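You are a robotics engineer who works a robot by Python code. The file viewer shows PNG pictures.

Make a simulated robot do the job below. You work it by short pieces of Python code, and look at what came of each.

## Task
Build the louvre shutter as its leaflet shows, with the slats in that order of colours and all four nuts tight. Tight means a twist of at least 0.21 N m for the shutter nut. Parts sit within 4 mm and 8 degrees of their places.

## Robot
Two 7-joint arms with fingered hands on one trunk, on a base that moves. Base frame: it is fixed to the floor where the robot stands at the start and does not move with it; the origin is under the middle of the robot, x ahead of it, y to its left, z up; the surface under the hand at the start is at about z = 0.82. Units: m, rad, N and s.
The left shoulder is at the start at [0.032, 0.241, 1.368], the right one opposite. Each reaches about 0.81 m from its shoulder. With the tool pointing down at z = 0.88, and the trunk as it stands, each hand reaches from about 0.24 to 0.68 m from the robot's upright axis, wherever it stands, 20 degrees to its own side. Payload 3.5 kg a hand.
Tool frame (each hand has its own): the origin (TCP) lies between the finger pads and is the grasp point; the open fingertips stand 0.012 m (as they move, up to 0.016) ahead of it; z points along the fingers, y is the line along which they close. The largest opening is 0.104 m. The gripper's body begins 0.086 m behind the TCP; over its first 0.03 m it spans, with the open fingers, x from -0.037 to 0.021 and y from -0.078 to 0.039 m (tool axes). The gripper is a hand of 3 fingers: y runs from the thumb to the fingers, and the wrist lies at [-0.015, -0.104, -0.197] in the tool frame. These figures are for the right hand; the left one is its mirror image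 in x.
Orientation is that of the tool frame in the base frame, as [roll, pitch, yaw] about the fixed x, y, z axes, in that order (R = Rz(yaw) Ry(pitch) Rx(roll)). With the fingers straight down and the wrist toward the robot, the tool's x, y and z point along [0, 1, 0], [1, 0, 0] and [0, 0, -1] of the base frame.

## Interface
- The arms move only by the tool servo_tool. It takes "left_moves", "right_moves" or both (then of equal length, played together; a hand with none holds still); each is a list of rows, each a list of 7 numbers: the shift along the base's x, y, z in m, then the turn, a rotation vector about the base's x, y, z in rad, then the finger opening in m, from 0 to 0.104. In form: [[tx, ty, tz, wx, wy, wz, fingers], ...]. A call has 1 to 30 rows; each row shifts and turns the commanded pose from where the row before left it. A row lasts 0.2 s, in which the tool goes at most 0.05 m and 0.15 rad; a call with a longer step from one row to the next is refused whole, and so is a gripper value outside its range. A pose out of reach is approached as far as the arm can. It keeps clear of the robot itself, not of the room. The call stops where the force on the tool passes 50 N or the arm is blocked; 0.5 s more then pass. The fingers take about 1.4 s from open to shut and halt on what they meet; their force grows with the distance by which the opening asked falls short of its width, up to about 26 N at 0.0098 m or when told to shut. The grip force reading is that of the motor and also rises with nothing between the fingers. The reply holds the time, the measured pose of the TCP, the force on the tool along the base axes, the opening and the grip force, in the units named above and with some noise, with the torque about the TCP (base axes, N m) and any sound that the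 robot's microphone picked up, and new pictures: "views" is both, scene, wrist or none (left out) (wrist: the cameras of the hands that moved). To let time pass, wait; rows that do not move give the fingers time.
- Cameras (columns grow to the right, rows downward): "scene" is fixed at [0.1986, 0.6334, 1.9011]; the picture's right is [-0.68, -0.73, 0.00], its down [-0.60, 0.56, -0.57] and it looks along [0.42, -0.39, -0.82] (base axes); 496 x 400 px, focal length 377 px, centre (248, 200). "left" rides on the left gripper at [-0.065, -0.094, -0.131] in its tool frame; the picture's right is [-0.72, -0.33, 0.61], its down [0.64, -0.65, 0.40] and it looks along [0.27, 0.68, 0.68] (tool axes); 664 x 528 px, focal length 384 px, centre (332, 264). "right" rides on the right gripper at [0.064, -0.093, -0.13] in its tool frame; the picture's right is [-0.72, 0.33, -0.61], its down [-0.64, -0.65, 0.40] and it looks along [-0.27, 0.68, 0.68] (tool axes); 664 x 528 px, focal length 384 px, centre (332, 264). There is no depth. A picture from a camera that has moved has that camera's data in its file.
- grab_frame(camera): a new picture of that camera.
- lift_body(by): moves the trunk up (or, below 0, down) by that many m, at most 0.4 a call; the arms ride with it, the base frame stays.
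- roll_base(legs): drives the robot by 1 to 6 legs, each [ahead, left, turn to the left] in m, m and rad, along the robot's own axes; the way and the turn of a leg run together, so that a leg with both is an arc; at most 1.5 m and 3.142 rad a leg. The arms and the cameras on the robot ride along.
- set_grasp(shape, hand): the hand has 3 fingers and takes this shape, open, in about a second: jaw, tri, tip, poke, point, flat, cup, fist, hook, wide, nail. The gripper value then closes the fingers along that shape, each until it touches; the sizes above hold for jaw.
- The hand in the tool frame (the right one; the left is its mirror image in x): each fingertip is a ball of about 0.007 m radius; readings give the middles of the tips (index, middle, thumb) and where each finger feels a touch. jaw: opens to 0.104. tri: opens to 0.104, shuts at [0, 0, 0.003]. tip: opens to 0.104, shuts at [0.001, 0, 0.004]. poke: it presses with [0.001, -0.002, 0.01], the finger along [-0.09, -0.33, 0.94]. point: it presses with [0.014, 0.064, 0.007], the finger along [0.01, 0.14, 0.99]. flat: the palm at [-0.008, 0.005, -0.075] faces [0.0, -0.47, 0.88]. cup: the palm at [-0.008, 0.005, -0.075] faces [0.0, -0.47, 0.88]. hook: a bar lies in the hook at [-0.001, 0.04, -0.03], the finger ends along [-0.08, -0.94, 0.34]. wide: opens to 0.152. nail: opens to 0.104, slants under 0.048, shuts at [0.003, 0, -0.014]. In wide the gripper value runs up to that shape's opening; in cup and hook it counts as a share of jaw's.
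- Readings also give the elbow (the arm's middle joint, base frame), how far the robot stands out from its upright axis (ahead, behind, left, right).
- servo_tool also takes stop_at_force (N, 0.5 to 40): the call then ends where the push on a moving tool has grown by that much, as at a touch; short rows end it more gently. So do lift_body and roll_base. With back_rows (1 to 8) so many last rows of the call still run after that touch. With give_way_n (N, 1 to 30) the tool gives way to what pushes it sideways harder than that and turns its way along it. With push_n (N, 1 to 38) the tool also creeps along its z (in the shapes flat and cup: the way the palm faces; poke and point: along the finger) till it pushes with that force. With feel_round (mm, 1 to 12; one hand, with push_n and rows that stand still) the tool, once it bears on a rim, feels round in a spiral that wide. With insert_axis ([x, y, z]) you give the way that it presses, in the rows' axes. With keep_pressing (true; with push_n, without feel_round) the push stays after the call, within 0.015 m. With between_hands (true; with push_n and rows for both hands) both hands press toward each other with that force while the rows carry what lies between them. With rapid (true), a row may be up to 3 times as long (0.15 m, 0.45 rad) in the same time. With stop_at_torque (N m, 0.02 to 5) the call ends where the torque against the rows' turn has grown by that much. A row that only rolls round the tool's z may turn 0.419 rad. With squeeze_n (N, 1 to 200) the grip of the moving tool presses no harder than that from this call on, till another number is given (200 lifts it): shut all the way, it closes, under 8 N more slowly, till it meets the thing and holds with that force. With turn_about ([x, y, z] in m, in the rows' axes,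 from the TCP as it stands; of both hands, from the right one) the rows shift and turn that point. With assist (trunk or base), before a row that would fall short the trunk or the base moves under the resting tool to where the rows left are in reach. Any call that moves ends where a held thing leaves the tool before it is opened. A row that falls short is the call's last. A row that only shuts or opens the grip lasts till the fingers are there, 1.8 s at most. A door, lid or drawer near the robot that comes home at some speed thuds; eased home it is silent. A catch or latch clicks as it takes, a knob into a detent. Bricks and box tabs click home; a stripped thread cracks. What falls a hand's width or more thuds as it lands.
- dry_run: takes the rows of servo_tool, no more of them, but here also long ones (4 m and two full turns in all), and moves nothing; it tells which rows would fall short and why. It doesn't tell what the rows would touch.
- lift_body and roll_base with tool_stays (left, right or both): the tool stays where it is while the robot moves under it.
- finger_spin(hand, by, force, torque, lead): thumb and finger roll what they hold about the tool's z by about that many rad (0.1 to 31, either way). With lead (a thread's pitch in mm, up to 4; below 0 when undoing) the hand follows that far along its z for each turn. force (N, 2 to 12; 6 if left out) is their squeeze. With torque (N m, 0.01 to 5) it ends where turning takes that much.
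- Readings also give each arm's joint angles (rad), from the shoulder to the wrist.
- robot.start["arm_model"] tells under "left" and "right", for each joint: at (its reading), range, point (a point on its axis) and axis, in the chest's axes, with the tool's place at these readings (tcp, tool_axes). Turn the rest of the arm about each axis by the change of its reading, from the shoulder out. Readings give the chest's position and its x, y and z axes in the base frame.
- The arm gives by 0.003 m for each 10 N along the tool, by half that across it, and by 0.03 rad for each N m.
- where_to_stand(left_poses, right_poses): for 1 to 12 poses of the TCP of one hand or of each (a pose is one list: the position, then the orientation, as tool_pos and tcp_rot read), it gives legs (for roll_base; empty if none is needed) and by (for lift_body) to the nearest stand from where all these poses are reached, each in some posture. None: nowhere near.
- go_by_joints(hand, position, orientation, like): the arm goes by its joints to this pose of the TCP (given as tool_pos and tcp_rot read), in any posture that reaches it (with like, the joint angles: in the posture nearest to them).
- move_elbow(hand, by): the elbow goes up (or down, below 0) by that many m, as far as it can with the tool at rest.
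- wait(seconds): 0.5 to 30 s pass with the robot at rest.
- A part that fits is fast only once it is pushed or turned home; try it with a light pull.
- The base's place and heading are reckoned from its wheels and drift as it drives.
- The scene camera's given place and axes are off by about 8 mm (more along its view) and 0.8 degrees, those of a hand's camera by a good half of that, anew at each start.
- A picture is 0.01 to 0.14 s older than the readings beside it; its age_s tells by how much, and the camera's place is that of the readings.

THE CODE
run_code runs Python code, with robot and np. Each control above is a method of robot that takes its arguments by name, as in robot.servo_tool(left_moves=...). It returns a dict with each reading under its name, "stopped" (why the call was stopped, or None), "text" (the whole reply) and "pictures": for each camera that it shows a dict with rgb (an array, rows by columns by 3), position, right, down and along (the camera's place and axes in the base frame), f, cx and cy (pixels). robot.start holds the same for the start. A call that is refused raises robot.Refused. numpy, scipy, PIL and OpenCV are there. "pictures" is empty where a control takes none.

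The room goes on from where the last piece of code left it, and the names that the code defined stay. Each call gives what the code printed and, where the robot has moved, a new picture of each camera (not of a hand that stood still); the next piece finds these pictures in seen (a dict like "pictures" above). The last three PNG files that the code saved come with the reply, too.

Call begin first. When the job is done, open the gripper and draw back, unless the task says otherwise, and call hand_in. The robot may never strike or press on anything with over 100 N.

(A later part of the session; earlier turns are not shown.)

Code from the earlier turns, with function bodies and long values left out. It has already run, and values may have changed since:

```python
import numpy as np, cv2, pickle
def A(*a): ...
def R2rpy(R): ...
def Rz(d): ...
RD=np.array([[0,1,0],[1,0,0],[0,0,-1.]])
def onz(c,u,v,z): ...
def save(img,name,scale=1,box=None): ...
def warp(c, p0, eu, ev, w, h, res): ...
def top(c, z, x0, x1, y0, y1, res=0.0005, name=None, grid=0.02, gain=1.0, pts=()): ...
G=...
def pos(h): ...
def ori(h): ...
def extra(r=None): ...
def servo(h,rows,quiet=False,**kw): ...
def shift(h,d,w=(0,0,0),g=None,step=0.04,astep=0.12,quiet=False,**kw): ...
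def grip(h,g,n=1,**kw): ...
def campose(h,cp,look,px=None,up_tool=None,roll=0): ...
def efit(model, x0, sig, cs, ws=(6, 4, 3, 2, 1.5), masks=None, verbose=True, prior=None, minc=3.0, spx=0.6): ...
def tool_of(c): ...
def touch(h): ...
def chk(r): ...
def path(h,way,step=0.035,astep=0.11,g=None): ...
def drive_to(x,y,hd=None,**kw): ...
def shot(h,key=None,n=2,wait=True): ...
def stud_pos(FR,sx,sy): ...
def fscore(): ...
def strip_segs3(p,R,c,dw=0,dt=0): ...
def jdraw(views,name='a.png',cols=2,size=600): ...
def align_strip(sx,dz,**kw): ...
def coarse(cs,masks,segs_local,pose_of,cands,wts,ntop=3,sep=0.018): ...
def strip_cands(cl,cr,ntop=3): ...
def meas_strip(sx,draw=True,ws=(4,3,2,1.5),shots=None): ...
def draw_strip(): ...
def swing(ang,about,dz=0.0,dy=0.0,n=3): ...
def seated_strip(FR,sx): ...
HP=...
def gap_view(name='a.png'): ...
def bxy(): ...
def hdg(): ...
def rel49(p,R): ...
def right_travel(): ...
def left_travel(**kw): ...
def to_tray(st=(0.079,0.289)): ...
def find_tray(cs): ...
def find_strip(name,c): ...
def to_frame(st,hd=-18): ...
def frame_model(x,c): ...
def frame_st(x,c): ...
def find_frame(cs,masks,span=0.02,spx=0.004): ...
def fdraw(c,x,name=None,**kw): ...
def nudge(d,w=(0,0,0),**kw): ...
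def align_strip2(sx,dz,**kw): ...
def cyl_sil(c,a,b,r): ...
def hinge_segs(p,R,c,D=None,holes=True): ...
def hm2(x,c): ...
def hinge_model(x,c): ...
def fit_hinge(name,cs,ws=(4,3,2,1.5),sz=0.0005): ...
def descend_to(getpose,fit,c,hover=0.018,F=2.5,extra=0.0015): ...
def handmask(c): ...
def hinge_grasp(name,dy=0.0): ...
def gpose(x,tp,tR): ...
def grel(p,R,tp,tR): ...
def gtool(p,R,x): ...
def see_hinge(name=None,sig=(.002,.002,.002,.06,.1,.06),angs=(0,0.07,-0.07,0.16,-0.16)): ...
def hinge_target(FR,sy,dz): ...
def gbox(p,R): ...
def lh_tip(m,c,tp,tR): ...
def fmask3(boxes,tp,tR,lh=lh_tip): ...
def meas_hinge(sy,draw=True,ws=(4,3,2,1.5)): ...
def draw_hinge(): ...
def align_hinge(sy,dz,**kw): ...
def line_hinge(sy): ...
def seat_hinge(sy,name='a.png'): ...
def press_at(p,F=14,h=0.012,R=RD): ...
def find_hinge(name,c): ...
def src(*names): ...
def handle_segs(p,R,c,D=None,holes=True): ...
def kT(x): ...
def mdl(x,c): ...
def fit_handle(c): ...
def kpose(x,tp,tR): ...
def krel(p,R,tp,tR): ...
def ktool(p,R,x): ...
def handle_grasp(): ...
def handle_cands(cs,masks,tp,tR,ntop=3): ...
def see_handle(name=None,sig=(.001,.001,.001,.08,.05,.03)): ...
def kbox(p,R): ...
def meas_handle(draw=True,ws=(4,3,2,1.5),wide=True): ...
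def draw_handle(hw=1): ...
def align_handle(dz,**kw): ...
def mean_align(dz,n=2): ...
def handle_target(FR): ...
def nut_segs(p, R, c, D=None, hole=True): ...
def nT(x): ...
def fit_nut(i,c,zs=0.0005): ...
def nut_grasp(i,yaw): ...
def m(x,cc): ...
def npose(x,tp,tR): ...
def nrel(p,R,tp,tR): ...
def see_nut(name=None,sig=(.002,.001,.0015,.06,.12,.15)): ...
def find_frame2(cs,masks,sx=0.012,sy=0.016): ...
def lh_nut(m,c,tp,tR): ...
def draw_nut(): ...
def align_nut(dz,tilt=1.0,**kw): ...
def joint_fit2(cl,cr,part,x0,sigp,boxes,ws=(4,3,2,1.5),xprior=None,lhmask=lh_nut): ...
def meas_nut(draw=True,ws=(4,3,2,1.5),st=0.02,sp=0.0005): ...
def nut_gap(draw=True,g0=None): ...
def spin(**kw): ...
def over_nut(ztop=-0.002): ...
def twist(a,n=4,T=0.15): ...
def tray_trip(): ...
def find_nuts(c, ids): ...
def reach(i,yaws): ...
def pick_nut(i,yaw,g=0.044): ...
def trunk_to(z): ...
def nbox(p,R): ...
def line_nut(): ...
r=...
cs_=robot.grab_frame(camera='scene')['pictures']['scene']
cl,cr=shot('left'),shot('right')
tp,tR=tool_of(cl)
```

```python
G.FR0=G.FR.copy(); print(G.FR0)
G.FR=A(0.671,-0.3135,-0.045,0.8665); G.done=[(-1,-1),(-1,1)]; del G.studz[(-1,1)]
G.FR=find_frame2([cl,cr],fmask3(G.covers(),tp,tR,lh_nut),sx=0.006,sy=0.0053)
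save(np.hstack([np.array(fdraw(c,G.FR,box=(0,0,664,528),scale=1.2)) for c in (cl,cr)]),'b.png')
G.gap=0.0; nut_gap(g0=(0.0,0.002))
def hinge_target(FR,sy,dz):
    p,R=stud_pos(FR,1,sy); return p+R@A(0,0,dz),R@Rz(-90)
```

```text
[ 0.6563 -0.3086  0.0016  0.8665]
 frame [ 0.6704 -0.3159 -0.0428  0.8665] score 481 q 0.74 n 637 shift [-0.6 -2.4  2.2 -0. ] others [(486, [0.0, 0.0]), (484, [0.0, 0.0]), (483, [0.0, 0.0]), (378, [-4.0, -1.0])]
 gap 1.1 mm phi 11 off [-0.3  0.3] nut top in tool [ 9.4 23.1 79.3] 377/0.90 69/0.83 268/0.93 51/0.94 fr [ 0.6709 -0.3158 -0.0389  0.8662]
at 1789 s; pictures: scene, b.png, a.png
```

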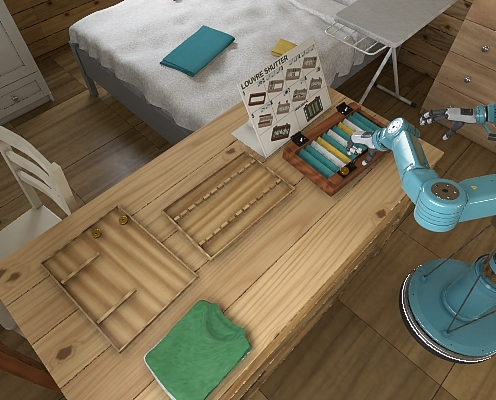

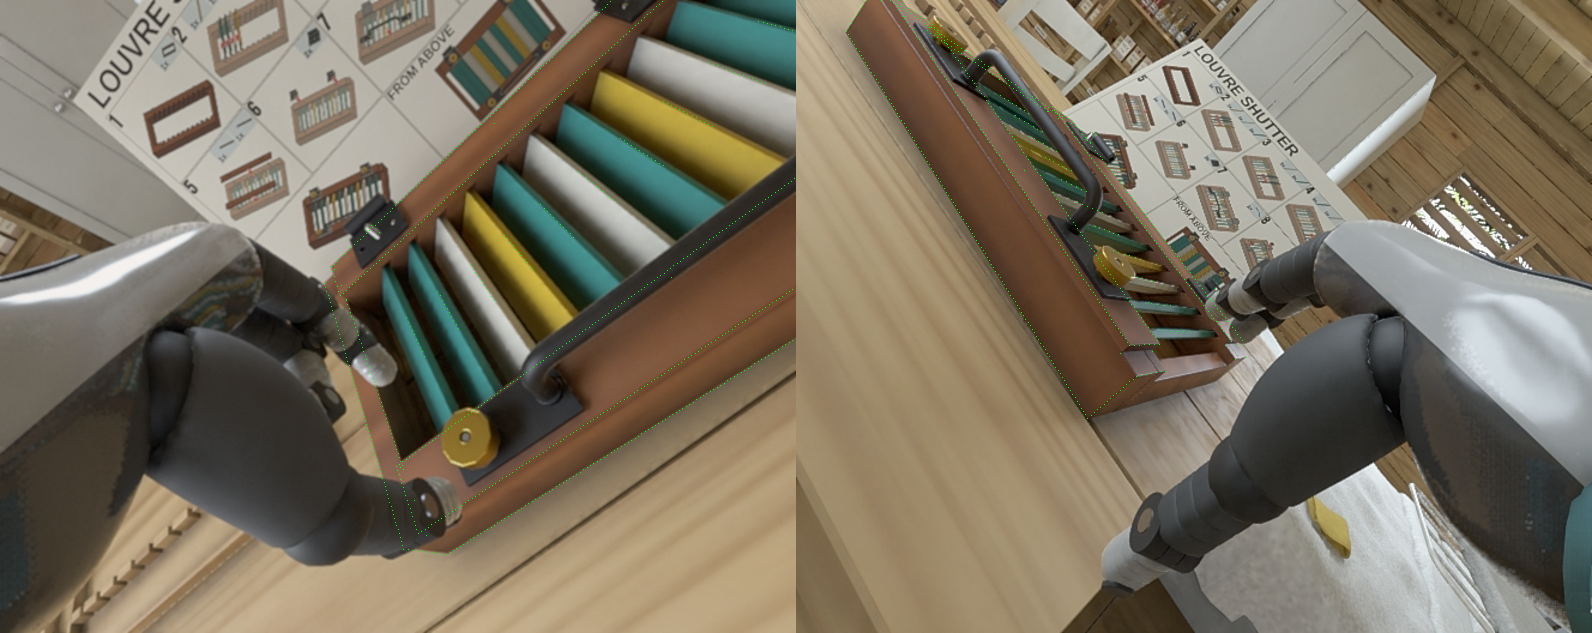

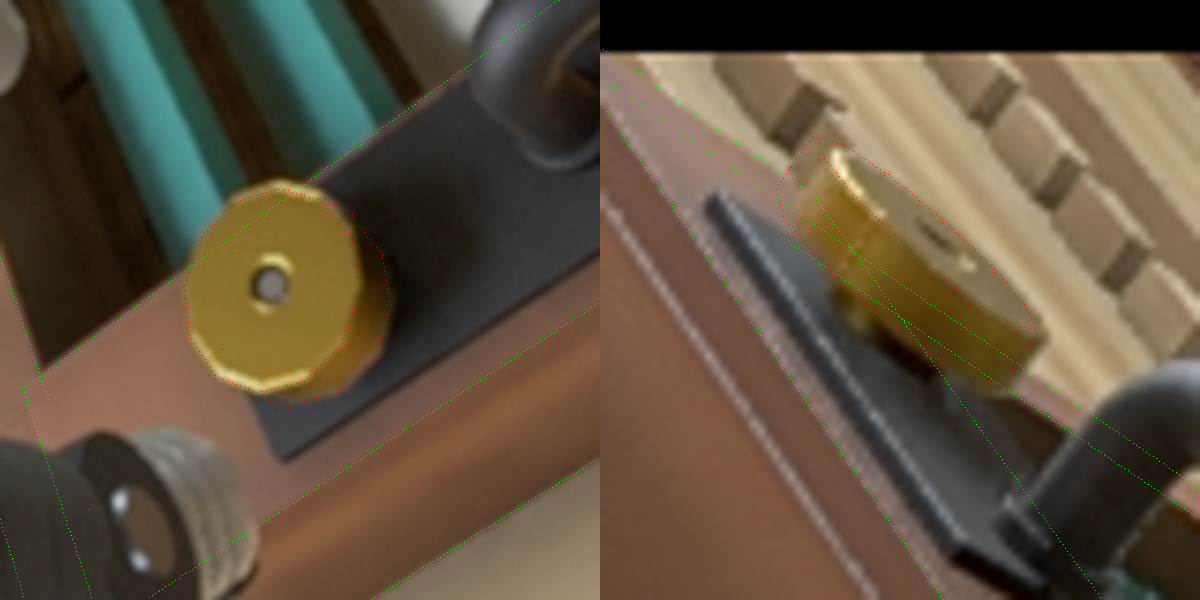

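```python
code='''
def goto_nut(k,yaw,g=0.042):
    G.cur=k; R=Rz(yaw)@RD; p=stud_pos(G.FR,*k)[0]+[0,0,0.0262]
    if abs(G.grip['left']-g)>0.001: grip('left',g)
    q=pos('left'); way=[]
    if np.linalg.norm((q-p)[:2])>0.03: way+=[(A(q[0],q[1],max(q[2],0.96)),ori('left')),(A(p[0],p[1],0.96),R)]
    path('left',way+[(p+[0,0,0.022],R)],step=0.02,astep=0.1); G.gap=0.0005; nut_gap(draw=False,g0=(0.0005,)); G.FR[:2]=G.J['X'][:2]
    J=G.J; e=J['p']-(J['tp']+J['tR']@A(0.0005,0.0005,-0.002)); e[2]=0
    if np.linalg.norm(e)>0.002: chk(nudge(e)); nut_gap(draw=False,g0=(0.0005,))
    over_nut(-0.002)
def moment(n=4):
    M=[];F=[]
    for k in range(n):
        r=servo('left',[[0,0,0,0,0,0,G.grip['left']]],quiet=True); M.append(r['left_moment']); F.append(r['left_force'])
    return np.mean(M,0),np.mean(F,0)
def relieve(F,lim=2.0):
    if np.linalg.norm(F[:2])>lim or abs(F[2])>3:
        d=np.clip(A(F[0]*0.0003,F[1]*0.0003,F[2]*0.0002),-0.001,0.001); shift('left',d,quiet=True); return True
def tighten(T=0.29,sq=24,amax=0.62,step=0.05):
    M0,F0=moment(5); print(' rest',M0.round(3),F0.round(1))
    grip('left',0.033,quiet=True) if False else servo('left',[[0,0,0,0,0,0,0.033]],quiet=True)
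    servo('left',[[0,0,0,0,0,0,0.0]],quiet=True,squeeze_n=8); G.grip['left']=0.0
    M,F=moment(2); relieve(F-F0,1.2)
    servo('left',[[0,0,0,0,0,0,0.0]]*3,quiet=True,squeeze_n=sq)
    M,F=moment(3); relieve(F-F0,1.5); a=0; ok=False; print(' gripped',(M-M0).round(3),F.round(1),G.r['left_finger_force'],touch('left'))
    while a<amax:
        m=M[2]-M0[2]; s=step if m<T-0.08 else step*0.5
        r=servo('left',[[0,0,0,0,0,-s/2,0.0]]*2,quiet=True); a+=s; chk(r)
        M,F=moment(3)
        if M[2]-M0[2]>T-0.03: M2,F=moment(4); M=(3*M+4*M2)/7
        print('  a %.3f yaw %.1f Mz %.3f'%(a,np.degrees(R2rpy(ori('left'))[2])-90,M[2]-M0[2]),F.round(1),'gf',G.r['left_finger_force'],'w',G.r['left_gripper_width'],G.r.get('left_touch'),[l for l in G.r['text'].split(chr(10)) if 'sound' in l or 'heard' in l])
        if M[2]-M0[2]>=T: ok=True; break
        if np.linalg.norm(F[:2])>6: print('side force'); break
        relieve(F-F0)
    G.tw=a; return ok
def untwist(a=0.12,g=0.042):
    servo('left',[[0,0,0,0,0,a/3,0.0]]*3,quiet=True); servo('left',[[0,0,0,0,0,0,g]],quiet=True); G.grip['left']=g
'''
open('/workdir/runs/start0/lib53.py','w').write(code); exec(code)
G.FR=G.J['X'][:4].copy(); G.FR[3]=0.8665
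goto_nut((-1,1),22); draw_nut(); extra()
```

```text
L t 1789.8 p [0.5484, -0.1907, 0.9727] rpy [179.5   0.1  90.2] F [0.3, 0.1, 1.3] M [0.0, 0.0, 0.0] w 0.0399 gf 0.2 
   | left_mean force: [0.06, 0.16, 0.18]
   | right_mean force: [-0.22, 0.0, -0.05]
   | left joints allow a turn about the tool's z of: [3.316, -2.443]
 gap 1.0 mm phi 15 off [0.  0.1] nut top in tool [ 0.9  0.6 21.2] 338/0.90 96/0.72 270/0.91 54/0.89 fr [ 0.6708 -0.3155 -0.0427  0.8674]
 gap 1.2 mm phi 15 off [0.2 0.3] nut top in tool [ 0.3  0.2 -1. ] 243/0.91 102/0.88 267/0.93 15/0.80 fr [ 0.6709 -0.3153 -0.0442  0.8673]
 gap 1.2 mm phi 15 off [0.2 0.3] nut top in tool [ 0.5  1.  -3.4] 239/0.85 87/0.93 266/0.93 18/0.83 fr [ 0.6704 -0.3152 -0.043   0.8667]
 gap 1.1 mm phi 13 off [0.2 0.4] nut top in tool [ 0.7  1.  -2. ] 239/0.89 96/0.97 265/0.91 18/0.83 fr [ 0.6714 -0.3158 -0.0432  0.8668]
   | left_mean force: [-0.04, -0.29, 0.23]
   | right_mean force: [0.13, 0.07, -0.07]
at 1796 s; pictures: scene, left, a.png
```

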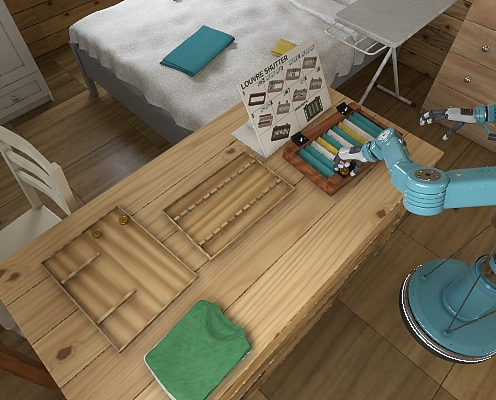

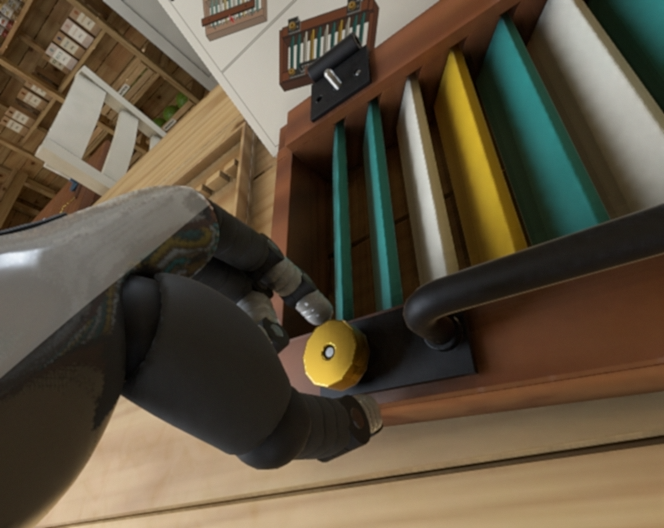

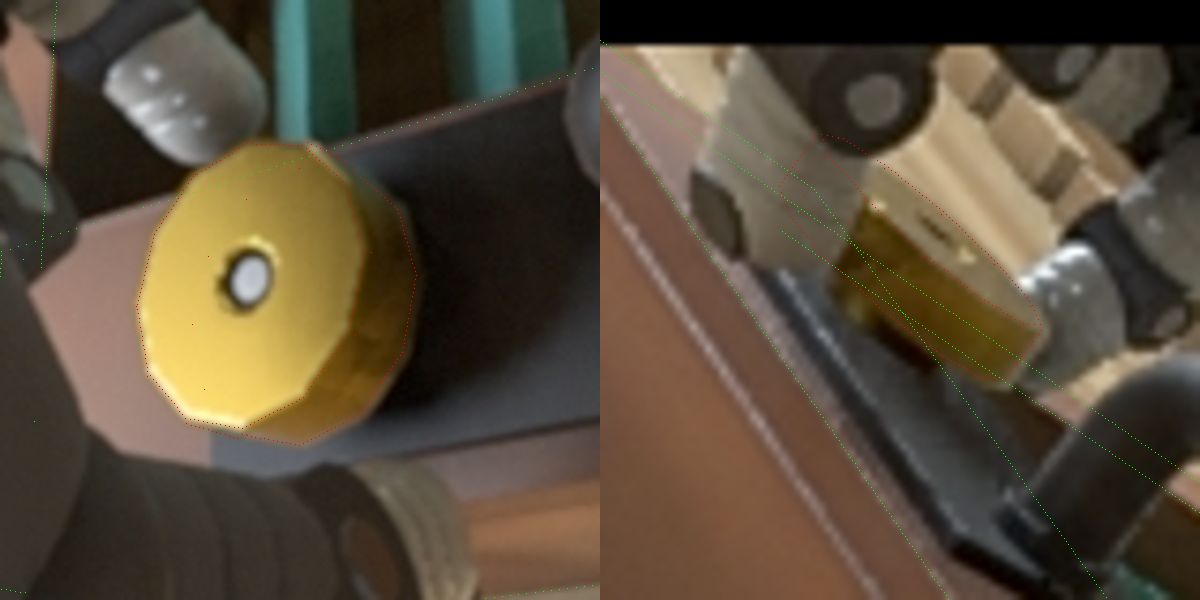

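```python
print(robot.dry_run(left_moves=[[0,0,0,0,0,-0.15,0.042]]*4)['text'][:120])
ok=tighten(T=0.28); print(ok); nut_gap(g0=(0.001,));
```

```text
every row is in reach
left fingertips at the last pose, as now bent (base frame): [[0.6, -0.188, 0.888], [0.571, -0.172,
 rest [-0.002 -0.002 -0.002] [ 0.4  0.  -0.2]
 gripped [ 0.019 -0.031  0.149] [-0.8  2.6  1.4] 24.7 ['left_touch: [[-0.0043, 0.0151, 0.0051], -, [-0.0007, -0.0131, 0.0015]]']
  a 0.050 yaw 19.3 Mz 0.119 [ 0.1  3.3 -0.1] gf 24.1 w 0.0238 [[-0.0051, 0.0146, 0.0042], None, [-0.0019, -0.0134, 0.0019]] []
  a 0.100 yaw 16.4 Mz 0.142 [-0.1  3.   0.3] gf 24.1 w 0.0238 [[-0.0048, 0.0156, 0.0038], None, [-0.0036, -0.0138, 0.0036]] []
  a 0.150 yaw 13.4 Mz 0.159 [-0.8  1.3 -0.2] gf 24.1 w 0.0237 [[-0.0053, 0.0143, 0.004], None, [-0.0051, -0.0148, 0.0037]] []
  a 0.200 yaw 10.7 Mz 0.172 [-2.   2.1  0.1] gf 24.3 w 0.0227 [[-0.0049, 0.0142, 0.004], None, [-0.0035, -0.0141, 0.0033]] []
  a 0.250 yaw 7.6 Mz 0.189 [ 2.   1.4 -1.2] gf 23.7 w 0.0228 [[-0.0053, 0.0149, 0.0044], None, [-0.0032, -0.0147, 0.003]] []
  a 0.300 yaw 4.9 Mz 0.205 [-0.1 -0.4 -3.9] gf 24.2 w 0.0227 [[-0.0045, 0.0144, 0.0037], None, [-0.0037, -0.0137, 0.0034]] []
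  a 0.325 yaw 3.9 Mz 0.192 [-0.8 -0.2 -2.4] gf 24.2 w 0.0227 [[-0.005, 0.0154, 0.0035], None, [-0.0023, -0.0142, 0.0031]] []
  a 0.375 yaw 0.7 Mz 0.212 [ 1.4 -2.2 -2.5] gf 24.2 w 0.0227 [[-0.0047, 0.0151, 0.0045], None, [-0.002, -0.014, 0.0027]] []
  a 0.400 yaw -0.7 Mz 0.225 [ 2.8  0.4 -0.1] gf 24.4 w 0.0227 [[-0.005, 0.0151, 0.0042], None, [-0.002, -0.0145, 0.0025]] []
  a 0.425 yaw -2.0 Mz 0.232 [-1.3  0.9  2.5] gf 23.6 w 0.0226 [[-0.0047, 0.0156, 0.0042], None, [-0.0032, -0.0135, 0.0037]] []
  a 0.450 yaw -3.7 Mz 0.242 [0.8 2.6 0.5] gf 24.0 w 0.0226 [[-0.005, 0.0148, 0.0034], None, [-0.0028, -0.0142, 0.0031]] []
  a 0.475 yaw -4.8 Mz 0.235 [-0.3 -0.5  0.6] gf 23.8 w 0.0226 [[-0.0053, 0.0151, 0.0039], None, [-0.0033, -0.0135, 0.0028]] []
  a 0.500 yaw -6.3 Mz 0.229 [-1.1 -0.5  0.3] gf 23.8 w 0.0226 [[-0.0057, 0.0148, 0.0046], None, [-0.0023, -0.0143, 0.0032]] []
  a 0.525 yaw -7.9 Mz 0.219 [-0.4 -1.  -0.4] gf 24.2 w 0.0226 [[-0.005, 0.0147, 0.0043], None, [-0.003, -0.0141, 0.0028]] []
  a 0.550 yaw -9.3 Mz 0.229 [ 1.8  0.8 -0. ] gf 23.5 w 0.0224 [[-0.0036, 0.0147, 0.0039], None, [-0.003, -0.0144, 0.0019]] []
  a 0.575 yaw -10.8 Mz 0.245 [ 0.4 -0.9  0. ] gf 23.3 w 0.0224 [[-0.0035, 0.015, 0.0041], None, [-0.0021, -0.0142, 0.0032]] []
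  a 0.600 yaw -12.0 Mz 0.258 [ 0.7 -1.6 -0.1] gf 23.4 w 0.0224 [[-0.0036, 0.0153, 0.0036], None, [-0.0031, -0.0142, 0.0033]] []
  a 0.625 yaw -13.6 Mz 0.162 [ 0.8 -4.8 -2.3] gf 23.4 w 0.0218 [[-0.0018, 0.0152, 0.0041], None, [-0.0009, -0.0138, 0.0028]] []
False
 gap 0.7 mm phi 9 off [-0.1 -0.4] nut top in tool [-1.4  0.  -2.4] 329/0.74 48/0.75 264/0.90 45/0.87 fr [ 0.6713 -0.3153 -0.0416  0.8669]
at 1836 s; pictures: scene, left, a.png
```

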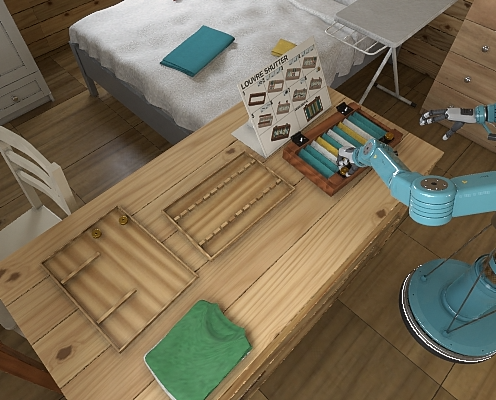

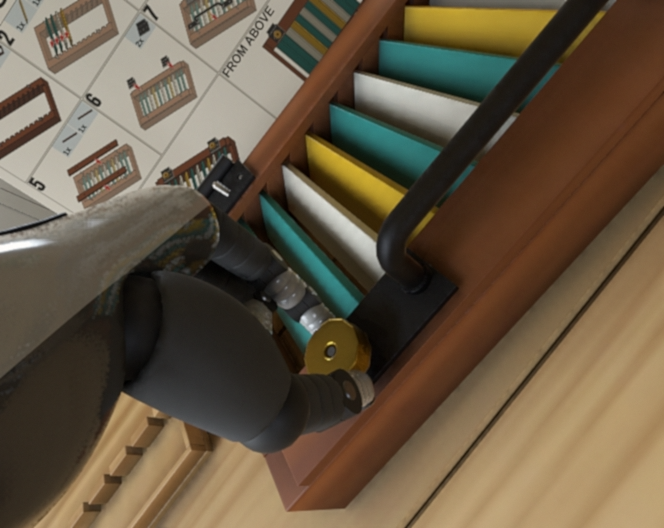

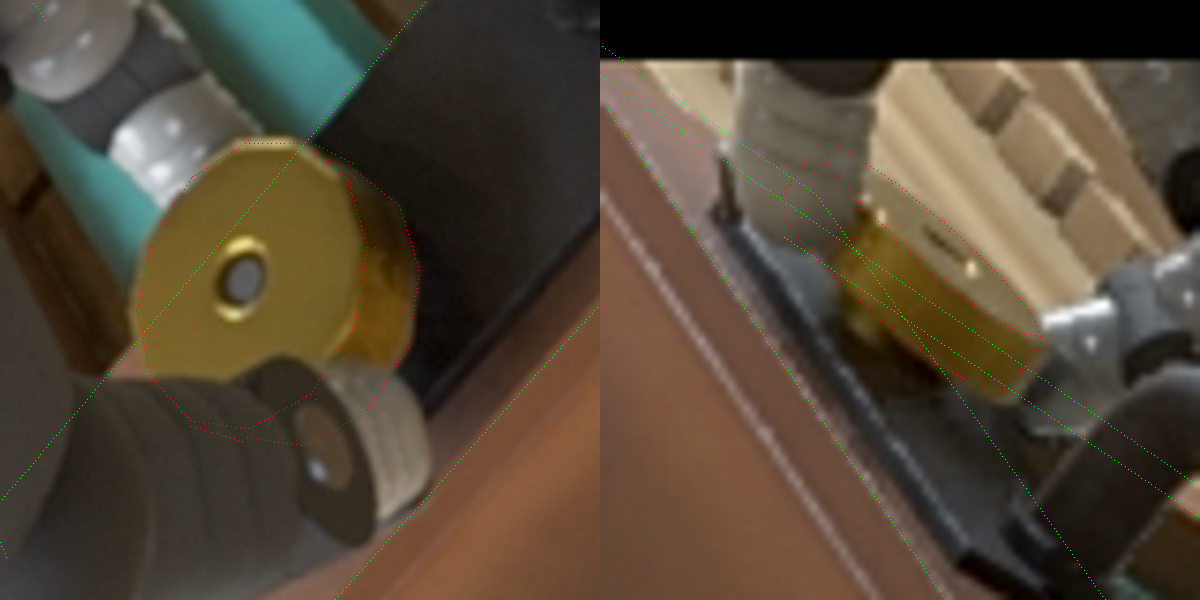

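```python
src('upd','servo','info','extra','chk'); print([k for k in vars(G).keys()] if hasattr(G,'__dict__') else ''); print(moment(4)); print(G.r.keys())
```

```text
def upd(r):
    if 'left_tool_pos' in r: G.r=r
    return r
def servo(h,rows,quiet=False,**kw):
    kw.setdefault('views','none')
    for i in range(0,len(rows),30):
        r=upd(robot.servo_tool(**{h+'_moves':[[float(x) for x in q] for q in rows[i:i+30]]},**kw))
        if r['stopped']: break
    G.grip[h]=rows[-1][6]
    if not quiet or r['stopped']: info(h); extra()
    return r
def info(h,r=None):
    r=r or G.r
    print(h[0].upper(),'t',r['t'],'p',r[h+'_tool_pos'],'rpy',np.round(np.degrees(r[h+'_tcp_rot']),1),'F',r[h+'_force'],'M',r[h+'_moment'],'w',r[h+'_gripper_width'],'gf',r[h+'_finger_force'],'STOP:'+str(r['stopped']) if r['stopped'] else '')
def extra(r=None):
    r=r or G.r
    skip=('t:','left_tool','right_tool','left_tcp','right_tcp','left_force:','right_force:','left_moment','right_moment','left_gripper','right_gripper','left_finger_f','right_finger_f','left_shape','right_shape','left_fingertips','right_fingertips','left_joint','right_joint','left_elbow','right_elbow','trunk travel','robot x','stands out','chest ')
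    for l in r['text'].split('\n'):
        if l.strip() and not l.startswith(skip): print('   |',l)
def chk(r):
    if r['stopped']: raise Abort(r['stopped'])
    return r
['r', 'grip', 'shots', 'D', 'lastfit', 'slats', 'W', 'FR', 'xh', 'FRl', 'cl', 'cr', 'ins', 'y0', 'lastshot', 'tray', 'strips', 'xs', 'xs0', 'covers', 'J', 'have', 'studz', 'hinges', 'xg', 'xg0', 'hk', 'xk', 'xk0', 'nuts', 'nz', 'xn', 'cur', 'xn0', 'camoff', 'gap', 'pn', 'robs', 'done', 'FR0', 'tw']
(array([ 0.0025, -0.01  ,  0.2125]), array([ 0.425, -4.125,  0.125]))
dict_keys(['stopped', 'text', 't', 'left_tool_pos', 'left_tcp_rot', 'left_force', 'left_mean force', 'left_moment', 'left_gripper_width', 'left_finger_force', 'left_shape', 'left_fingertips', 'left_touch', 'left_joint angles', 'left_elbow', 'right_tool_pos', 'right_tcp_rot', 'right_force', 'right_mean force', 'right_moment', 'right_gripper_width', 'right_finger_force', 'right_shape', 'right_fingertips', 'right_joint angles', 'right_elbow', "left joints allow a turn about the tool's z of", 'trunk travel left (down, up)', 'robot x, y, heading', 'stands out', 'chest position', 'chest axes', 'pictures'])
at 1838 s; pictures: scene
```

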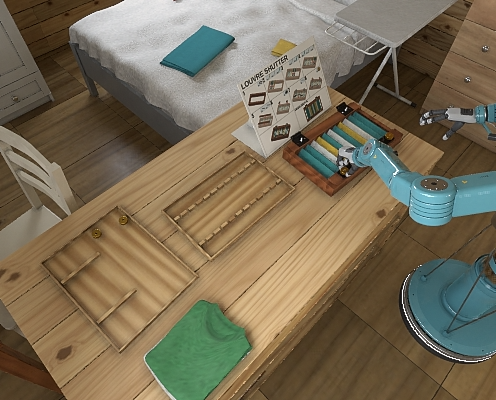

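```python
code='''
KNOWN=set(G.r.keys())|{'right_touch',"right joints allow a turn about the tool's z of",'fingers rolled','strokes'}
def upd(r):
    if 'left_tool_pos' in r:
        G.r=r
        new=[k for k in r if k not in KNOWN]
        if new: print(' !!',r['t'],{k:r[k] for k in new})
        for l in r['text'].split(chr(10)):
            if any(w in l for w in ('sound','crack','heard','thud','click')): print(' !! SOUND',r['t'],l)
    return r
def nut_phi(c):
    # turn of the held nut's flats in the tool frame, from its top outline
    tp,tR=tool_of(c); best=None
    for ph in (0,0.17,0.35):
        x=efit(lambda x,cc:nut_segs(*npose(np.r_[x[:3],0,0,x[3]],tp,tR),cc),[0,0.0005,-0.002,ph],[.002,.001,.001,.12],[c],ws=(4,2.5,1.5),verbose=False); s=fscore()
        if best is None or s[0]>best[0][0]: best=(s,x)
    return np.degrees(best[1][3])%30
def tighten(T=0.28,sq=24,amax=0.62,step=0.05,film=True):
    M0,F0=moment(5); print(' rest',M0.round(3),F0.round(1)); G.film=[]
    servo('left',[[0,0,0,0,0,0,0.033]],quiet=True)
    servo('left',[[0,0,0,0,0,0,0.0]],quiet=True,squeeze_n=8); G.grip['left']=0.0
    M,F=moment(2); relieve(F-F0,1.2)
    servo('left',[[0,0,0,0,0,0,0.0]]*3,quiet=True,squeeze_n=sq)
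    M,F=moment(3); relieve(F-F0,1.5); a=0; ok=False; print(' gripped',(M-M0).round(3),F.round(1),G.r['left_finger_force'],touch('left'))
    while a<amax:
        m=M[2]-M0[2]; s=step if m<T-0.04 else step*0.6
        r=servo('left',[[0,0,0,0,0,-s/2,0.0]]*2,quiet=True); a+=s; chk(r)
        M,F=moment(3)
        if M[2]-M0[2]>T-0.02: M2,F=moment(4); M=(3*M+4*M2)/7
        t=G.r.get('left_touch'); yaw=np.degrees(R2rpy(ori('left'))[2])-90
        if film: G.film.append((shot('left'),shot('right')))
        print('  a %.2f yaw %.1f Mz %.3f'%(a,yaw,M[2]-M0[2]),F.round(1),'gf',G.r['left_finger_force'],[None if q is None else round(q[0]*1000,1) for q in t] if t else t)
        if M[2]-M0[2]>=T: ok=True; break
        if np.linalg.norm(F[:2])>6: print('side force'); break
        relieve(F-F0)
    G.tw=a; return ok
def show_film(name='a.png',n=12):
    idx=np.unique(np.round(np.linspace(0,len(G.film)-1,min(n,len(G.film)))).astype(int)); ims=[]; p=stud_pos(G.FR,*G.cur)[0]+[0,0,0.0265]
    for i in idx:
        c=G.film[i][0]; ims.append(np.array(top(c,p[2],p[0]-0.022,p[0]+0.022,p[1]-0.022,p[1]+0.022,res=0.00014,grid=0,gain=1.2)))
    while len(ims)%4: ims.append(ims[-1]*0)
    save(np.vstack([np.hstack(ims[i:i+4]) for i in range(0,len(ims),4)]),name); print('film',idx)
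'''
open('/workdir/runs/start0/lib53.py','a').write(code); exec(code)
untwist(0.1); chk(shift('left',[0,0,0],[0,0,0.5],astep=0.1,quiet=True)); nut_gap(draw=False,g0=(0.001,)); over_nut(-0.002)
ok=tighten(T=0.28); print(ok); show_film()
```

```text
gap 1.1 mm phi 13 off [0.1 0.3] nut top in tool [-2.1 -1.1 -3.1] 237/0.86 111/0.84 269/0.92 21/0.86 fr [ 0.67   -0.3154 -0.044   0.8667]
 gap 1.1 mm phi 14 off [0.2 0.3] nut top in tool [-0.1  0.3 -2. ] 239/0.87 108/0.94 269/0.93 18/0.83 fr [ 0.6712 -0.3155 -0.0438  0.8664]
 rest [ 0.004 -0.004  0.002] [ 0.2  0.  -0.2]
 gripped [-0.001 -0.036 -0.135] [ 0.7 -0.9  1. ] 24.1 ['left_touch: [[-0.0009, 0.0151, 0.004], -, [-0.0012, -0.0143, 0.0019]]']
  a 0.05 yaw 17.4 Mz -0.105 [ 1.7 -0.9 -0.6] gf 24.2 [0.8, None, -0.9]
  a 0.10 yaw 14.6 Mz -0.052 [ 0.1  0.4 -0.2] gf 24.1 [1.4, None, -1.7]
  a 0.15 yaw 11.8 Mz -0.012 [-2.   1.5 -0.3] gf 24.7 [1.1, None, -1.8]
  a 0.20 yaw 9.0 Mz 0.028 [ 2.  -1.  -0.1] gf 24.2 [1.2, None, -1.6]
  a 0.25 yaw 6.1 Mz 0.091 [ 2.3 -0.1 -0.2] gf 23.6 [-1.1, None, -1.3]
  a 0.30 yaw 3.3 Mz 0.098 [1.1 2.1 0.4] gf 24.0 [-2.0, None, -2.0]
  a 0.35 yaw 0.5 Mz 0.101 [-0.1  2.8  1. ] gf 23.8 [-2.0, None, -2.1]
  a 0.40 yaw -2.3 Mz 0.161 [-0.1 -0.  -0. ] gf 23.8 [-1.5, None, -3.0]
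  a 0.45 yaw -5.0 Mz 0.211 [-0.1  0.1  0.2] gf 23.6 [-2.0, None, -1.9]
  a 0.50 yaw -8.1 Mz 0.225 [-1.2 -2.3 -0.4] gf 24.1 [-0.1, None, -0.4]
  a 0.55 yaw -10.7 Mz 0.268 [ 0.7 -1.3  0.1] gf 24.0 [-0.2, None, 2.1]
  a 0.58 yaw -12.2 Mz 0.267 [ 2.8 -0.7 -0.1] gf 24.5 [0.4, None, 1.6]
  a 0.61 yaw -14.0 Mz 0.279 [0.  3.1 0.8] gf 24.2 [-1.0, None, 0.8]
  a 0.64 yaw -15.8 Mz 0.258 [ 2.   1.5 -0.1] gf 23.9 [-1.4, None, 0.0]
False
film [ 0  1  2  4  5  6  7  8  9 11 12 13]
at 1889 s; pictures: scene, a.png
```

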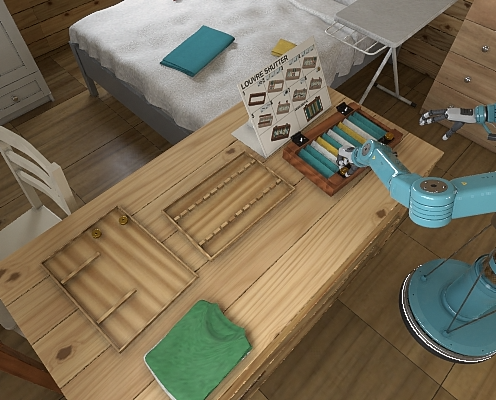

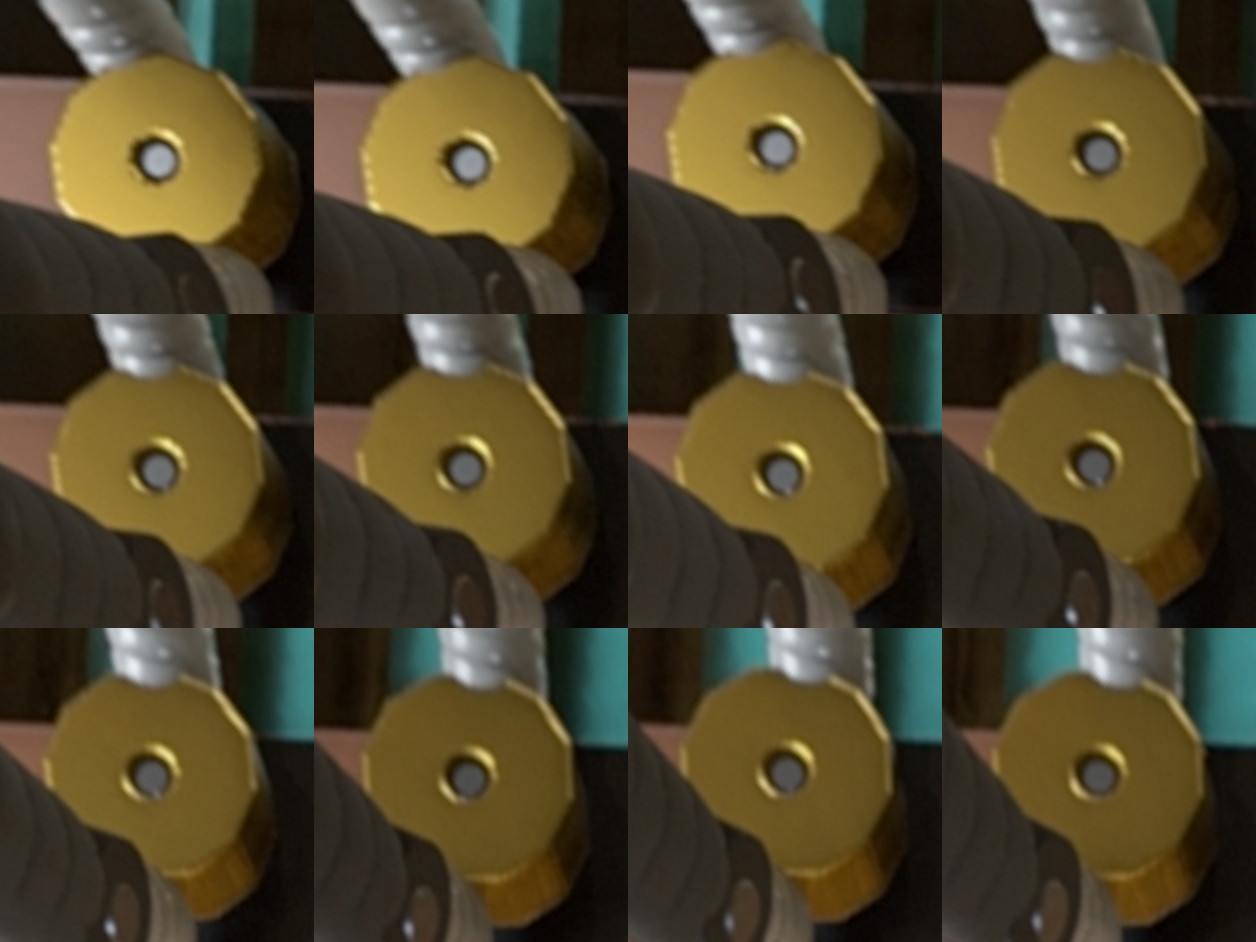

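```python
code='''
def film_phi():
    p=stud_pos(G.FR,*G.cur)[0]+[0,0,0.0265]; out=[]; prev=None
    for cl,cr in G.film:
        im=warp(cl,[p[0]+0.022,p[1]+0.022,p[2]],[0,-1,0],[-1,0,0],0.044,0.044,0.0002).astype(np.float32); g=cv2.GaussianBlur(im,(0,0),1.2)
        gx=cv2.Sobel(g,cv2.CV_32F,1,0); gy=cv2.Sobel(g,cv2.CV_32F,0,1); mag=np.sqrt((gx**2+gy**2).sum(2)); k=np.argmax(gx**2+gy**2,2)[...,None]
        ang=np.arctan2(np.take_along_axis(gy,k,2),np.take_along_axis(gx,k,2))[...,0]
        I,Jj=np.meshgrid(np.arange(220)-109.5,np.arange(220)-109.5); r=np.hypot(I,Jj)*0.2; th=np.arctan2(Jj,I)
        yel=cv2.dilate(((im[...,0]-im[...,2])/(im[...,0]+10)>0.55).astype(np.uint8),np.ones((7,7)))>0
        w=mag*((r>12.5)&(r<17.5)&yel&(np.abs(np.sin(ang-th))<0.4)); z=(np.minimum(w,np.percentile(w[w>0],90))*np.exp(12j*ang)).sum()
        ph=-np.degrees(np.angle(z))/12
        if prev is not None: ph+=30*np.round((prev-ph)/30)
        prev=ph; out.append(round(float(ph),1))
    print(' nut angle',out)
'''
open('/workdir/runs/start0/lib53.py','a').write(code); exec(code)
film_phi(); print(moment(6))
```

```text
nut angle [8.2, 8.2, 7.8, 7.3, 7.3, 7.8, 6.9, 6.9, 6.2, 7.3, 4.6, 3.4, 1.9, 3.1]
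(array([-0.01  , -0.0083,  0.2633]), array([ 2.2333,  1.4167, -0.0667]))
at 1891 s; pictures: scene
```

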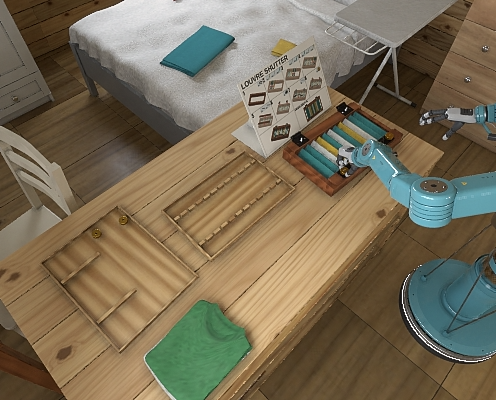

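```python
untwist(0.25); chk(shift('left',[0,0,0],[0,0,0.47],astep=0.1,quiet=True)); nut_gap(draw=False,g0=(0.001,)); over_nut(-0.002)
ok=tighten(T=0.29,sq=26,amax=0.68); print(ok); film_phi()
```

```text
gap 1.3 mm phi 6 off [0.3 0.2] nut top in tool [-1.1 -1.3 -1.6] 231/0.86 120/0.85 271/0.93 12/0.50 fr [ 0.6708 -0.3155 -0.0442  0.867 ]
 gap 1.5 mm phi 5 off [0.3 0.1] nut top in tool [ 0.8  0.3 -1.5] 234/0.91 99/0.91 271/0.92 15/0.60 fr [ 0.6716 -0.315  -0.0448  0.8671]
 rest [ 0.004 -0.016  0.002] [ 0.4  0.5 -0.1]
 gripped [0.046 0.013 0.118] [-2.7  2.1  0.1] 26.5 ['left_touch: [[-0.0013, 0.0146, 0.004], -, [0.0002, -0.0137, 0.0021]]']
  a 0.05 yaw 22.5 Mz 0.198 [1.6 2.6 0.3] gf 26.2 [-1.9, None, -0.3]
  a 0.10 yaw 19.5 Mz 0.268 [ 0.9 -3.1  0. ] gf 25.4 [-0.8, None, 0.1]
  a 0.13 yaw 18.2 Mz 0.301 [ 2.  -2.6 -0.3] gf 26.0 [-0.2, None, 1.3]
True
 nut angle [1.5, 0.1, -2.4]
at 1914 s; pictures: scene, left
```

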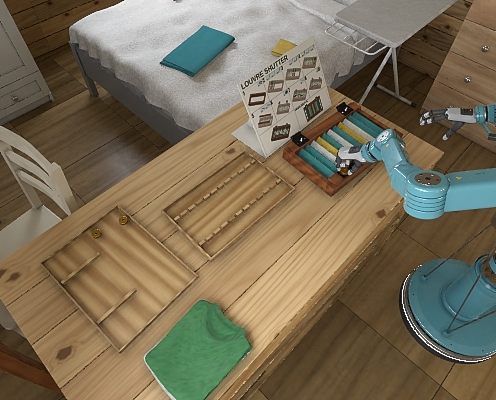

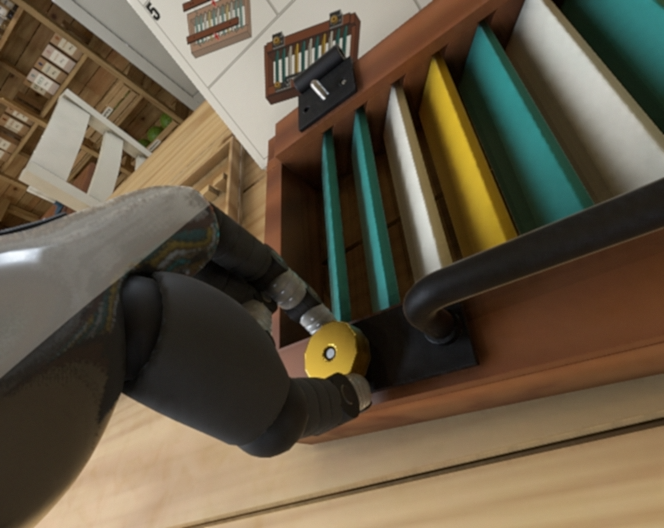

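```python
untwist(0.12); chk(shift('left',[0,0,0.06],step=0.012,quiet=True))
sp=stud_pos(G.FR,-1,-1)[0]
p,R=campose('right',[0.20,-0.64,0.99],sp+[0,0,0.02],px=(300,230)); W=p+np.array(HP)@R.T; print(p,W.min(0),W.max(0))
path('right',[(p,R)],step=0.025)
goto_nut((-1,-1),24); draw_nut(); print(robot.dry_run(left_moves=[[0,0,0,0,0,-0.15,0.042]]*5)['text'][:60])
```

```text
[ 0.3576 -0.6029  0.9288] [ 0.1586 -0.7621  0.8821] [ 0.4302 -0.5364  1.112 ]
 gap 1.2 mm phi 17 off [ 0.2 -0.5] nut top in tool [ 2.1  0.8 19.6] 329/0.87 93/0.65 173/0.86 54/0.78 fr [ 0.6708 -0.3153 -0.0411  0.8675]
 gap 2.0 mm phi 14 off [-0.3  0.3] nut top in tool [-0.8  0.9 -3.1] 279/0.78 99/0.79 175/0.87 12/0.75 fr [ 0.6709 -0.3154 -0.0416  0.8666]
 gap 0.9 mm phi 15 off [-0.1 -0. ] nut top in tool [-0.4  1.2 -1.4] 314/0.84 87/0.90 176/0.89 15/0.60 fr [ 0.6714 -0.3152 -0.0429  0.8677]
every row is in reach
left fingertips at the last pose, as n
at 1928 s; pictures: scene, right, left, a.png
```

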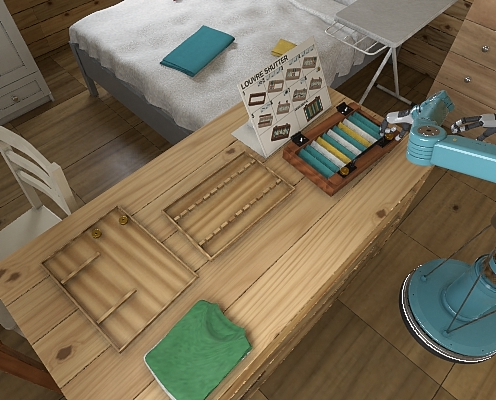

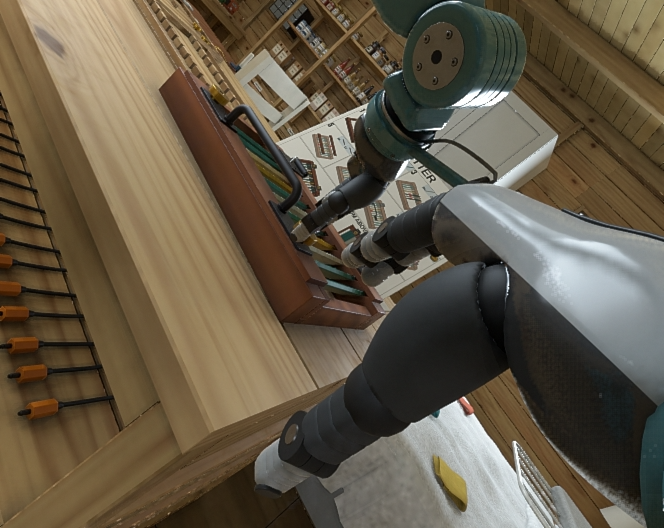

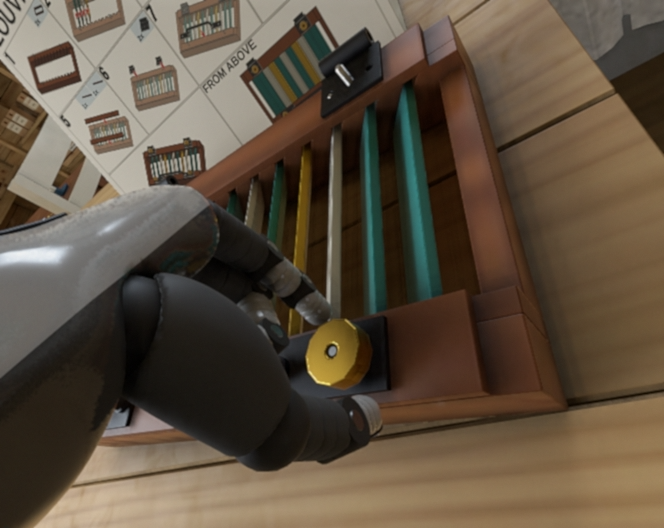

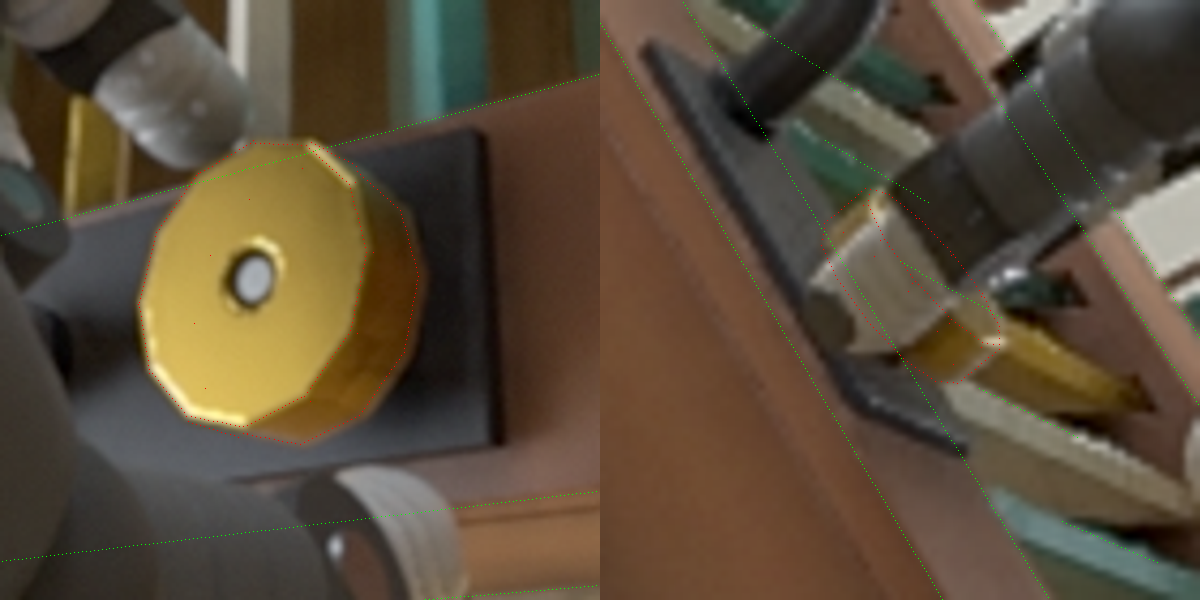

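```python
ok=tighten(T=0.28,sq=26,amax=0.75); print(ok); film_phi()
```

```text
rest [-0.006 -0.012 -0.   ] [-0.  -0.5  0. ]
 gripped [ 0.033 -0.005  0.083] [-0.8  2.2  0.7] 26.5 ['left_touch: [[-0.0007, 0.0155, 0.0039], -, [0.0012, -0.0142, 0.0029]]']
  a 0.05 yaw 21.0 Mz 0.140 [-1.8 -0.2 -2.1] gf 26.2 [-1.2, None, 0.0]
  a 0.10 yaw 18.4 Mz 0.167 [-0.7  0.5 -1. ] gf 26.1 [-0.9, None, 0.6]
  a 0.15 yaw 15.6 Mz 0.207 [ 0.2 -3.5 -1.5] gf 25.8 [-0.4, None, 1.4]
  a 0.20 yaw 12.9 Mz 0.193 [-1.6  0.8 -0.4] gf 26.0 [-0.3, None, 2.7]
  a 0.25 yaw 9.9 Mz 0.190 [-1.2 -0.2 -0.4] gf 25.8 [-0.2, None, 2.3]
  a 0.30 yaw 7.0 Mz 0.230 [-1.2  0.8  0.1] gf 26.4 [-1.5, None, 0.7]
  a 0.35 yaw 4.5 Mz 0.207 [-1.3 -0.2 -0.3] gf 26.1 [-0.8, None, 0.5]
  a 0.40 yaw 1.4 Mz 0.227 [ 0.5 -0.1 -0.3] gf 25.5 [-1.7, None, 1.6]
  a 0.45 yaw -1.3 Mz 0.257 [0.2 3.  2.5] gf 25.7 [-1.0, None, 1.9]
  a 0.48 yaw -3.3 Mz 0.250 [ 2.5 -0.9 -0.2] gf 26.4 [-0.1, None, 1.5]
  a 0.51 yaw -4.7 Mz 0.257 [-2.4 -1.3  0.7] gf 26.2 [-0.5, None, 1.2]
  a 0.54 yaw -6.7 Mz 0.274 [-2.5 -1.8  0.2] gf 26.3 [-0.7, None, 1.7]
  a 0.57 yaw -8.3 Mz 0.290 [-0.3  0.  -0.5] gf 26.4 [-1.3, None, 1.4]
True
 nut angle [11.3, 7.1, 4.4, 0.9, -1.7, -3.6, -6.0, -10.3, -12.6, -14.1, -14.8, -17.4, -19.3]
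at 1968 s; pictures: scene, left
```

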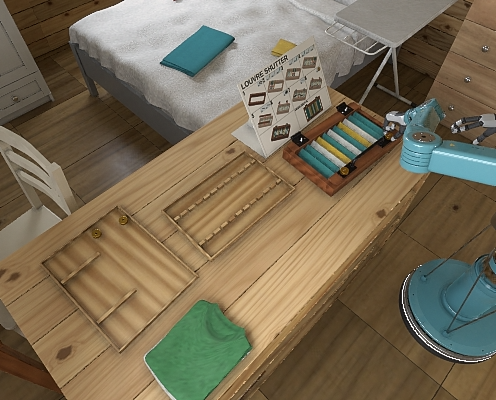

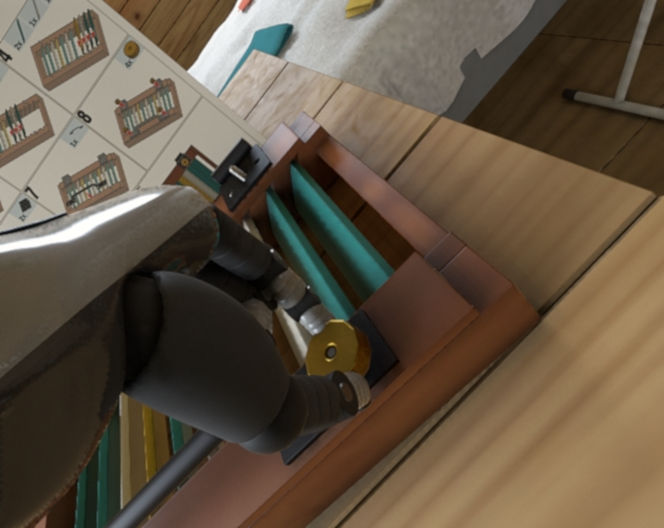

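```python
untwist(0.12); chk(shift('left',[0,0,0.075],step=0.012,quiet=True))
c=shot('left'); cs_=robot.grab_frame(camera='scene')['pictures']['scene']
for n,(u,v,z) in dict(board_foot1=(413,105,0.01),board_foot2=(373,83,0.01),dresser_corner_floor=(419,112,0),dresser_front2=(470,150,0),table_corner=(443,152,0.82),board_corner=(395,47,0.85),board_corner2=(452,3,0.85)).items(): print(n,onz(cs_,u,v,z))
right_travel(); left_travel(); drive_to(*bxy()[:2],-49)
print(pos('right'),G.r['right_elbow'])
cr=shot('right'); cl=shot('left')
save(np.hstack([np.array(top(cs_,0.0,-0.6,1.4,-2.0,0.2,res=0.004,grid=0.2)),np.array(top(cr,0.0,-0.6,1.4,-2.0,0.2,res=0.004,grid=0.2))]),'a.png')
```

```text
board_foot1 [ 0.951  -1.7269  0.01  ]
board_foot2 [ 1.3038 -1.716   0.01  ]
dresser_corner_floor [ 0.8827 -1.7066  0.    ]
dresser_front2 [ 0.4415 -1.636   0.    ]
table_corner [ 0.4017 -0.572   0.82  ]
board_corner [ 0.901  -0.9629  0.85  ]
board_corner2 [ 0.9247 -1.5164  0.85  ]
base [-0.0345, -0.4575, -0.856] chest [-0.0101, -0.4886, 1.2323] lean 6.2 travel [-0.326, 0.428] out [0.547, 0.24, 0.639, 0.362]
[ 0.3234 -0.7909  1.0392] [-0.036, -0.9272, 1.2493]
at 1982 s; pictures: scene, right, left, a.png
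```

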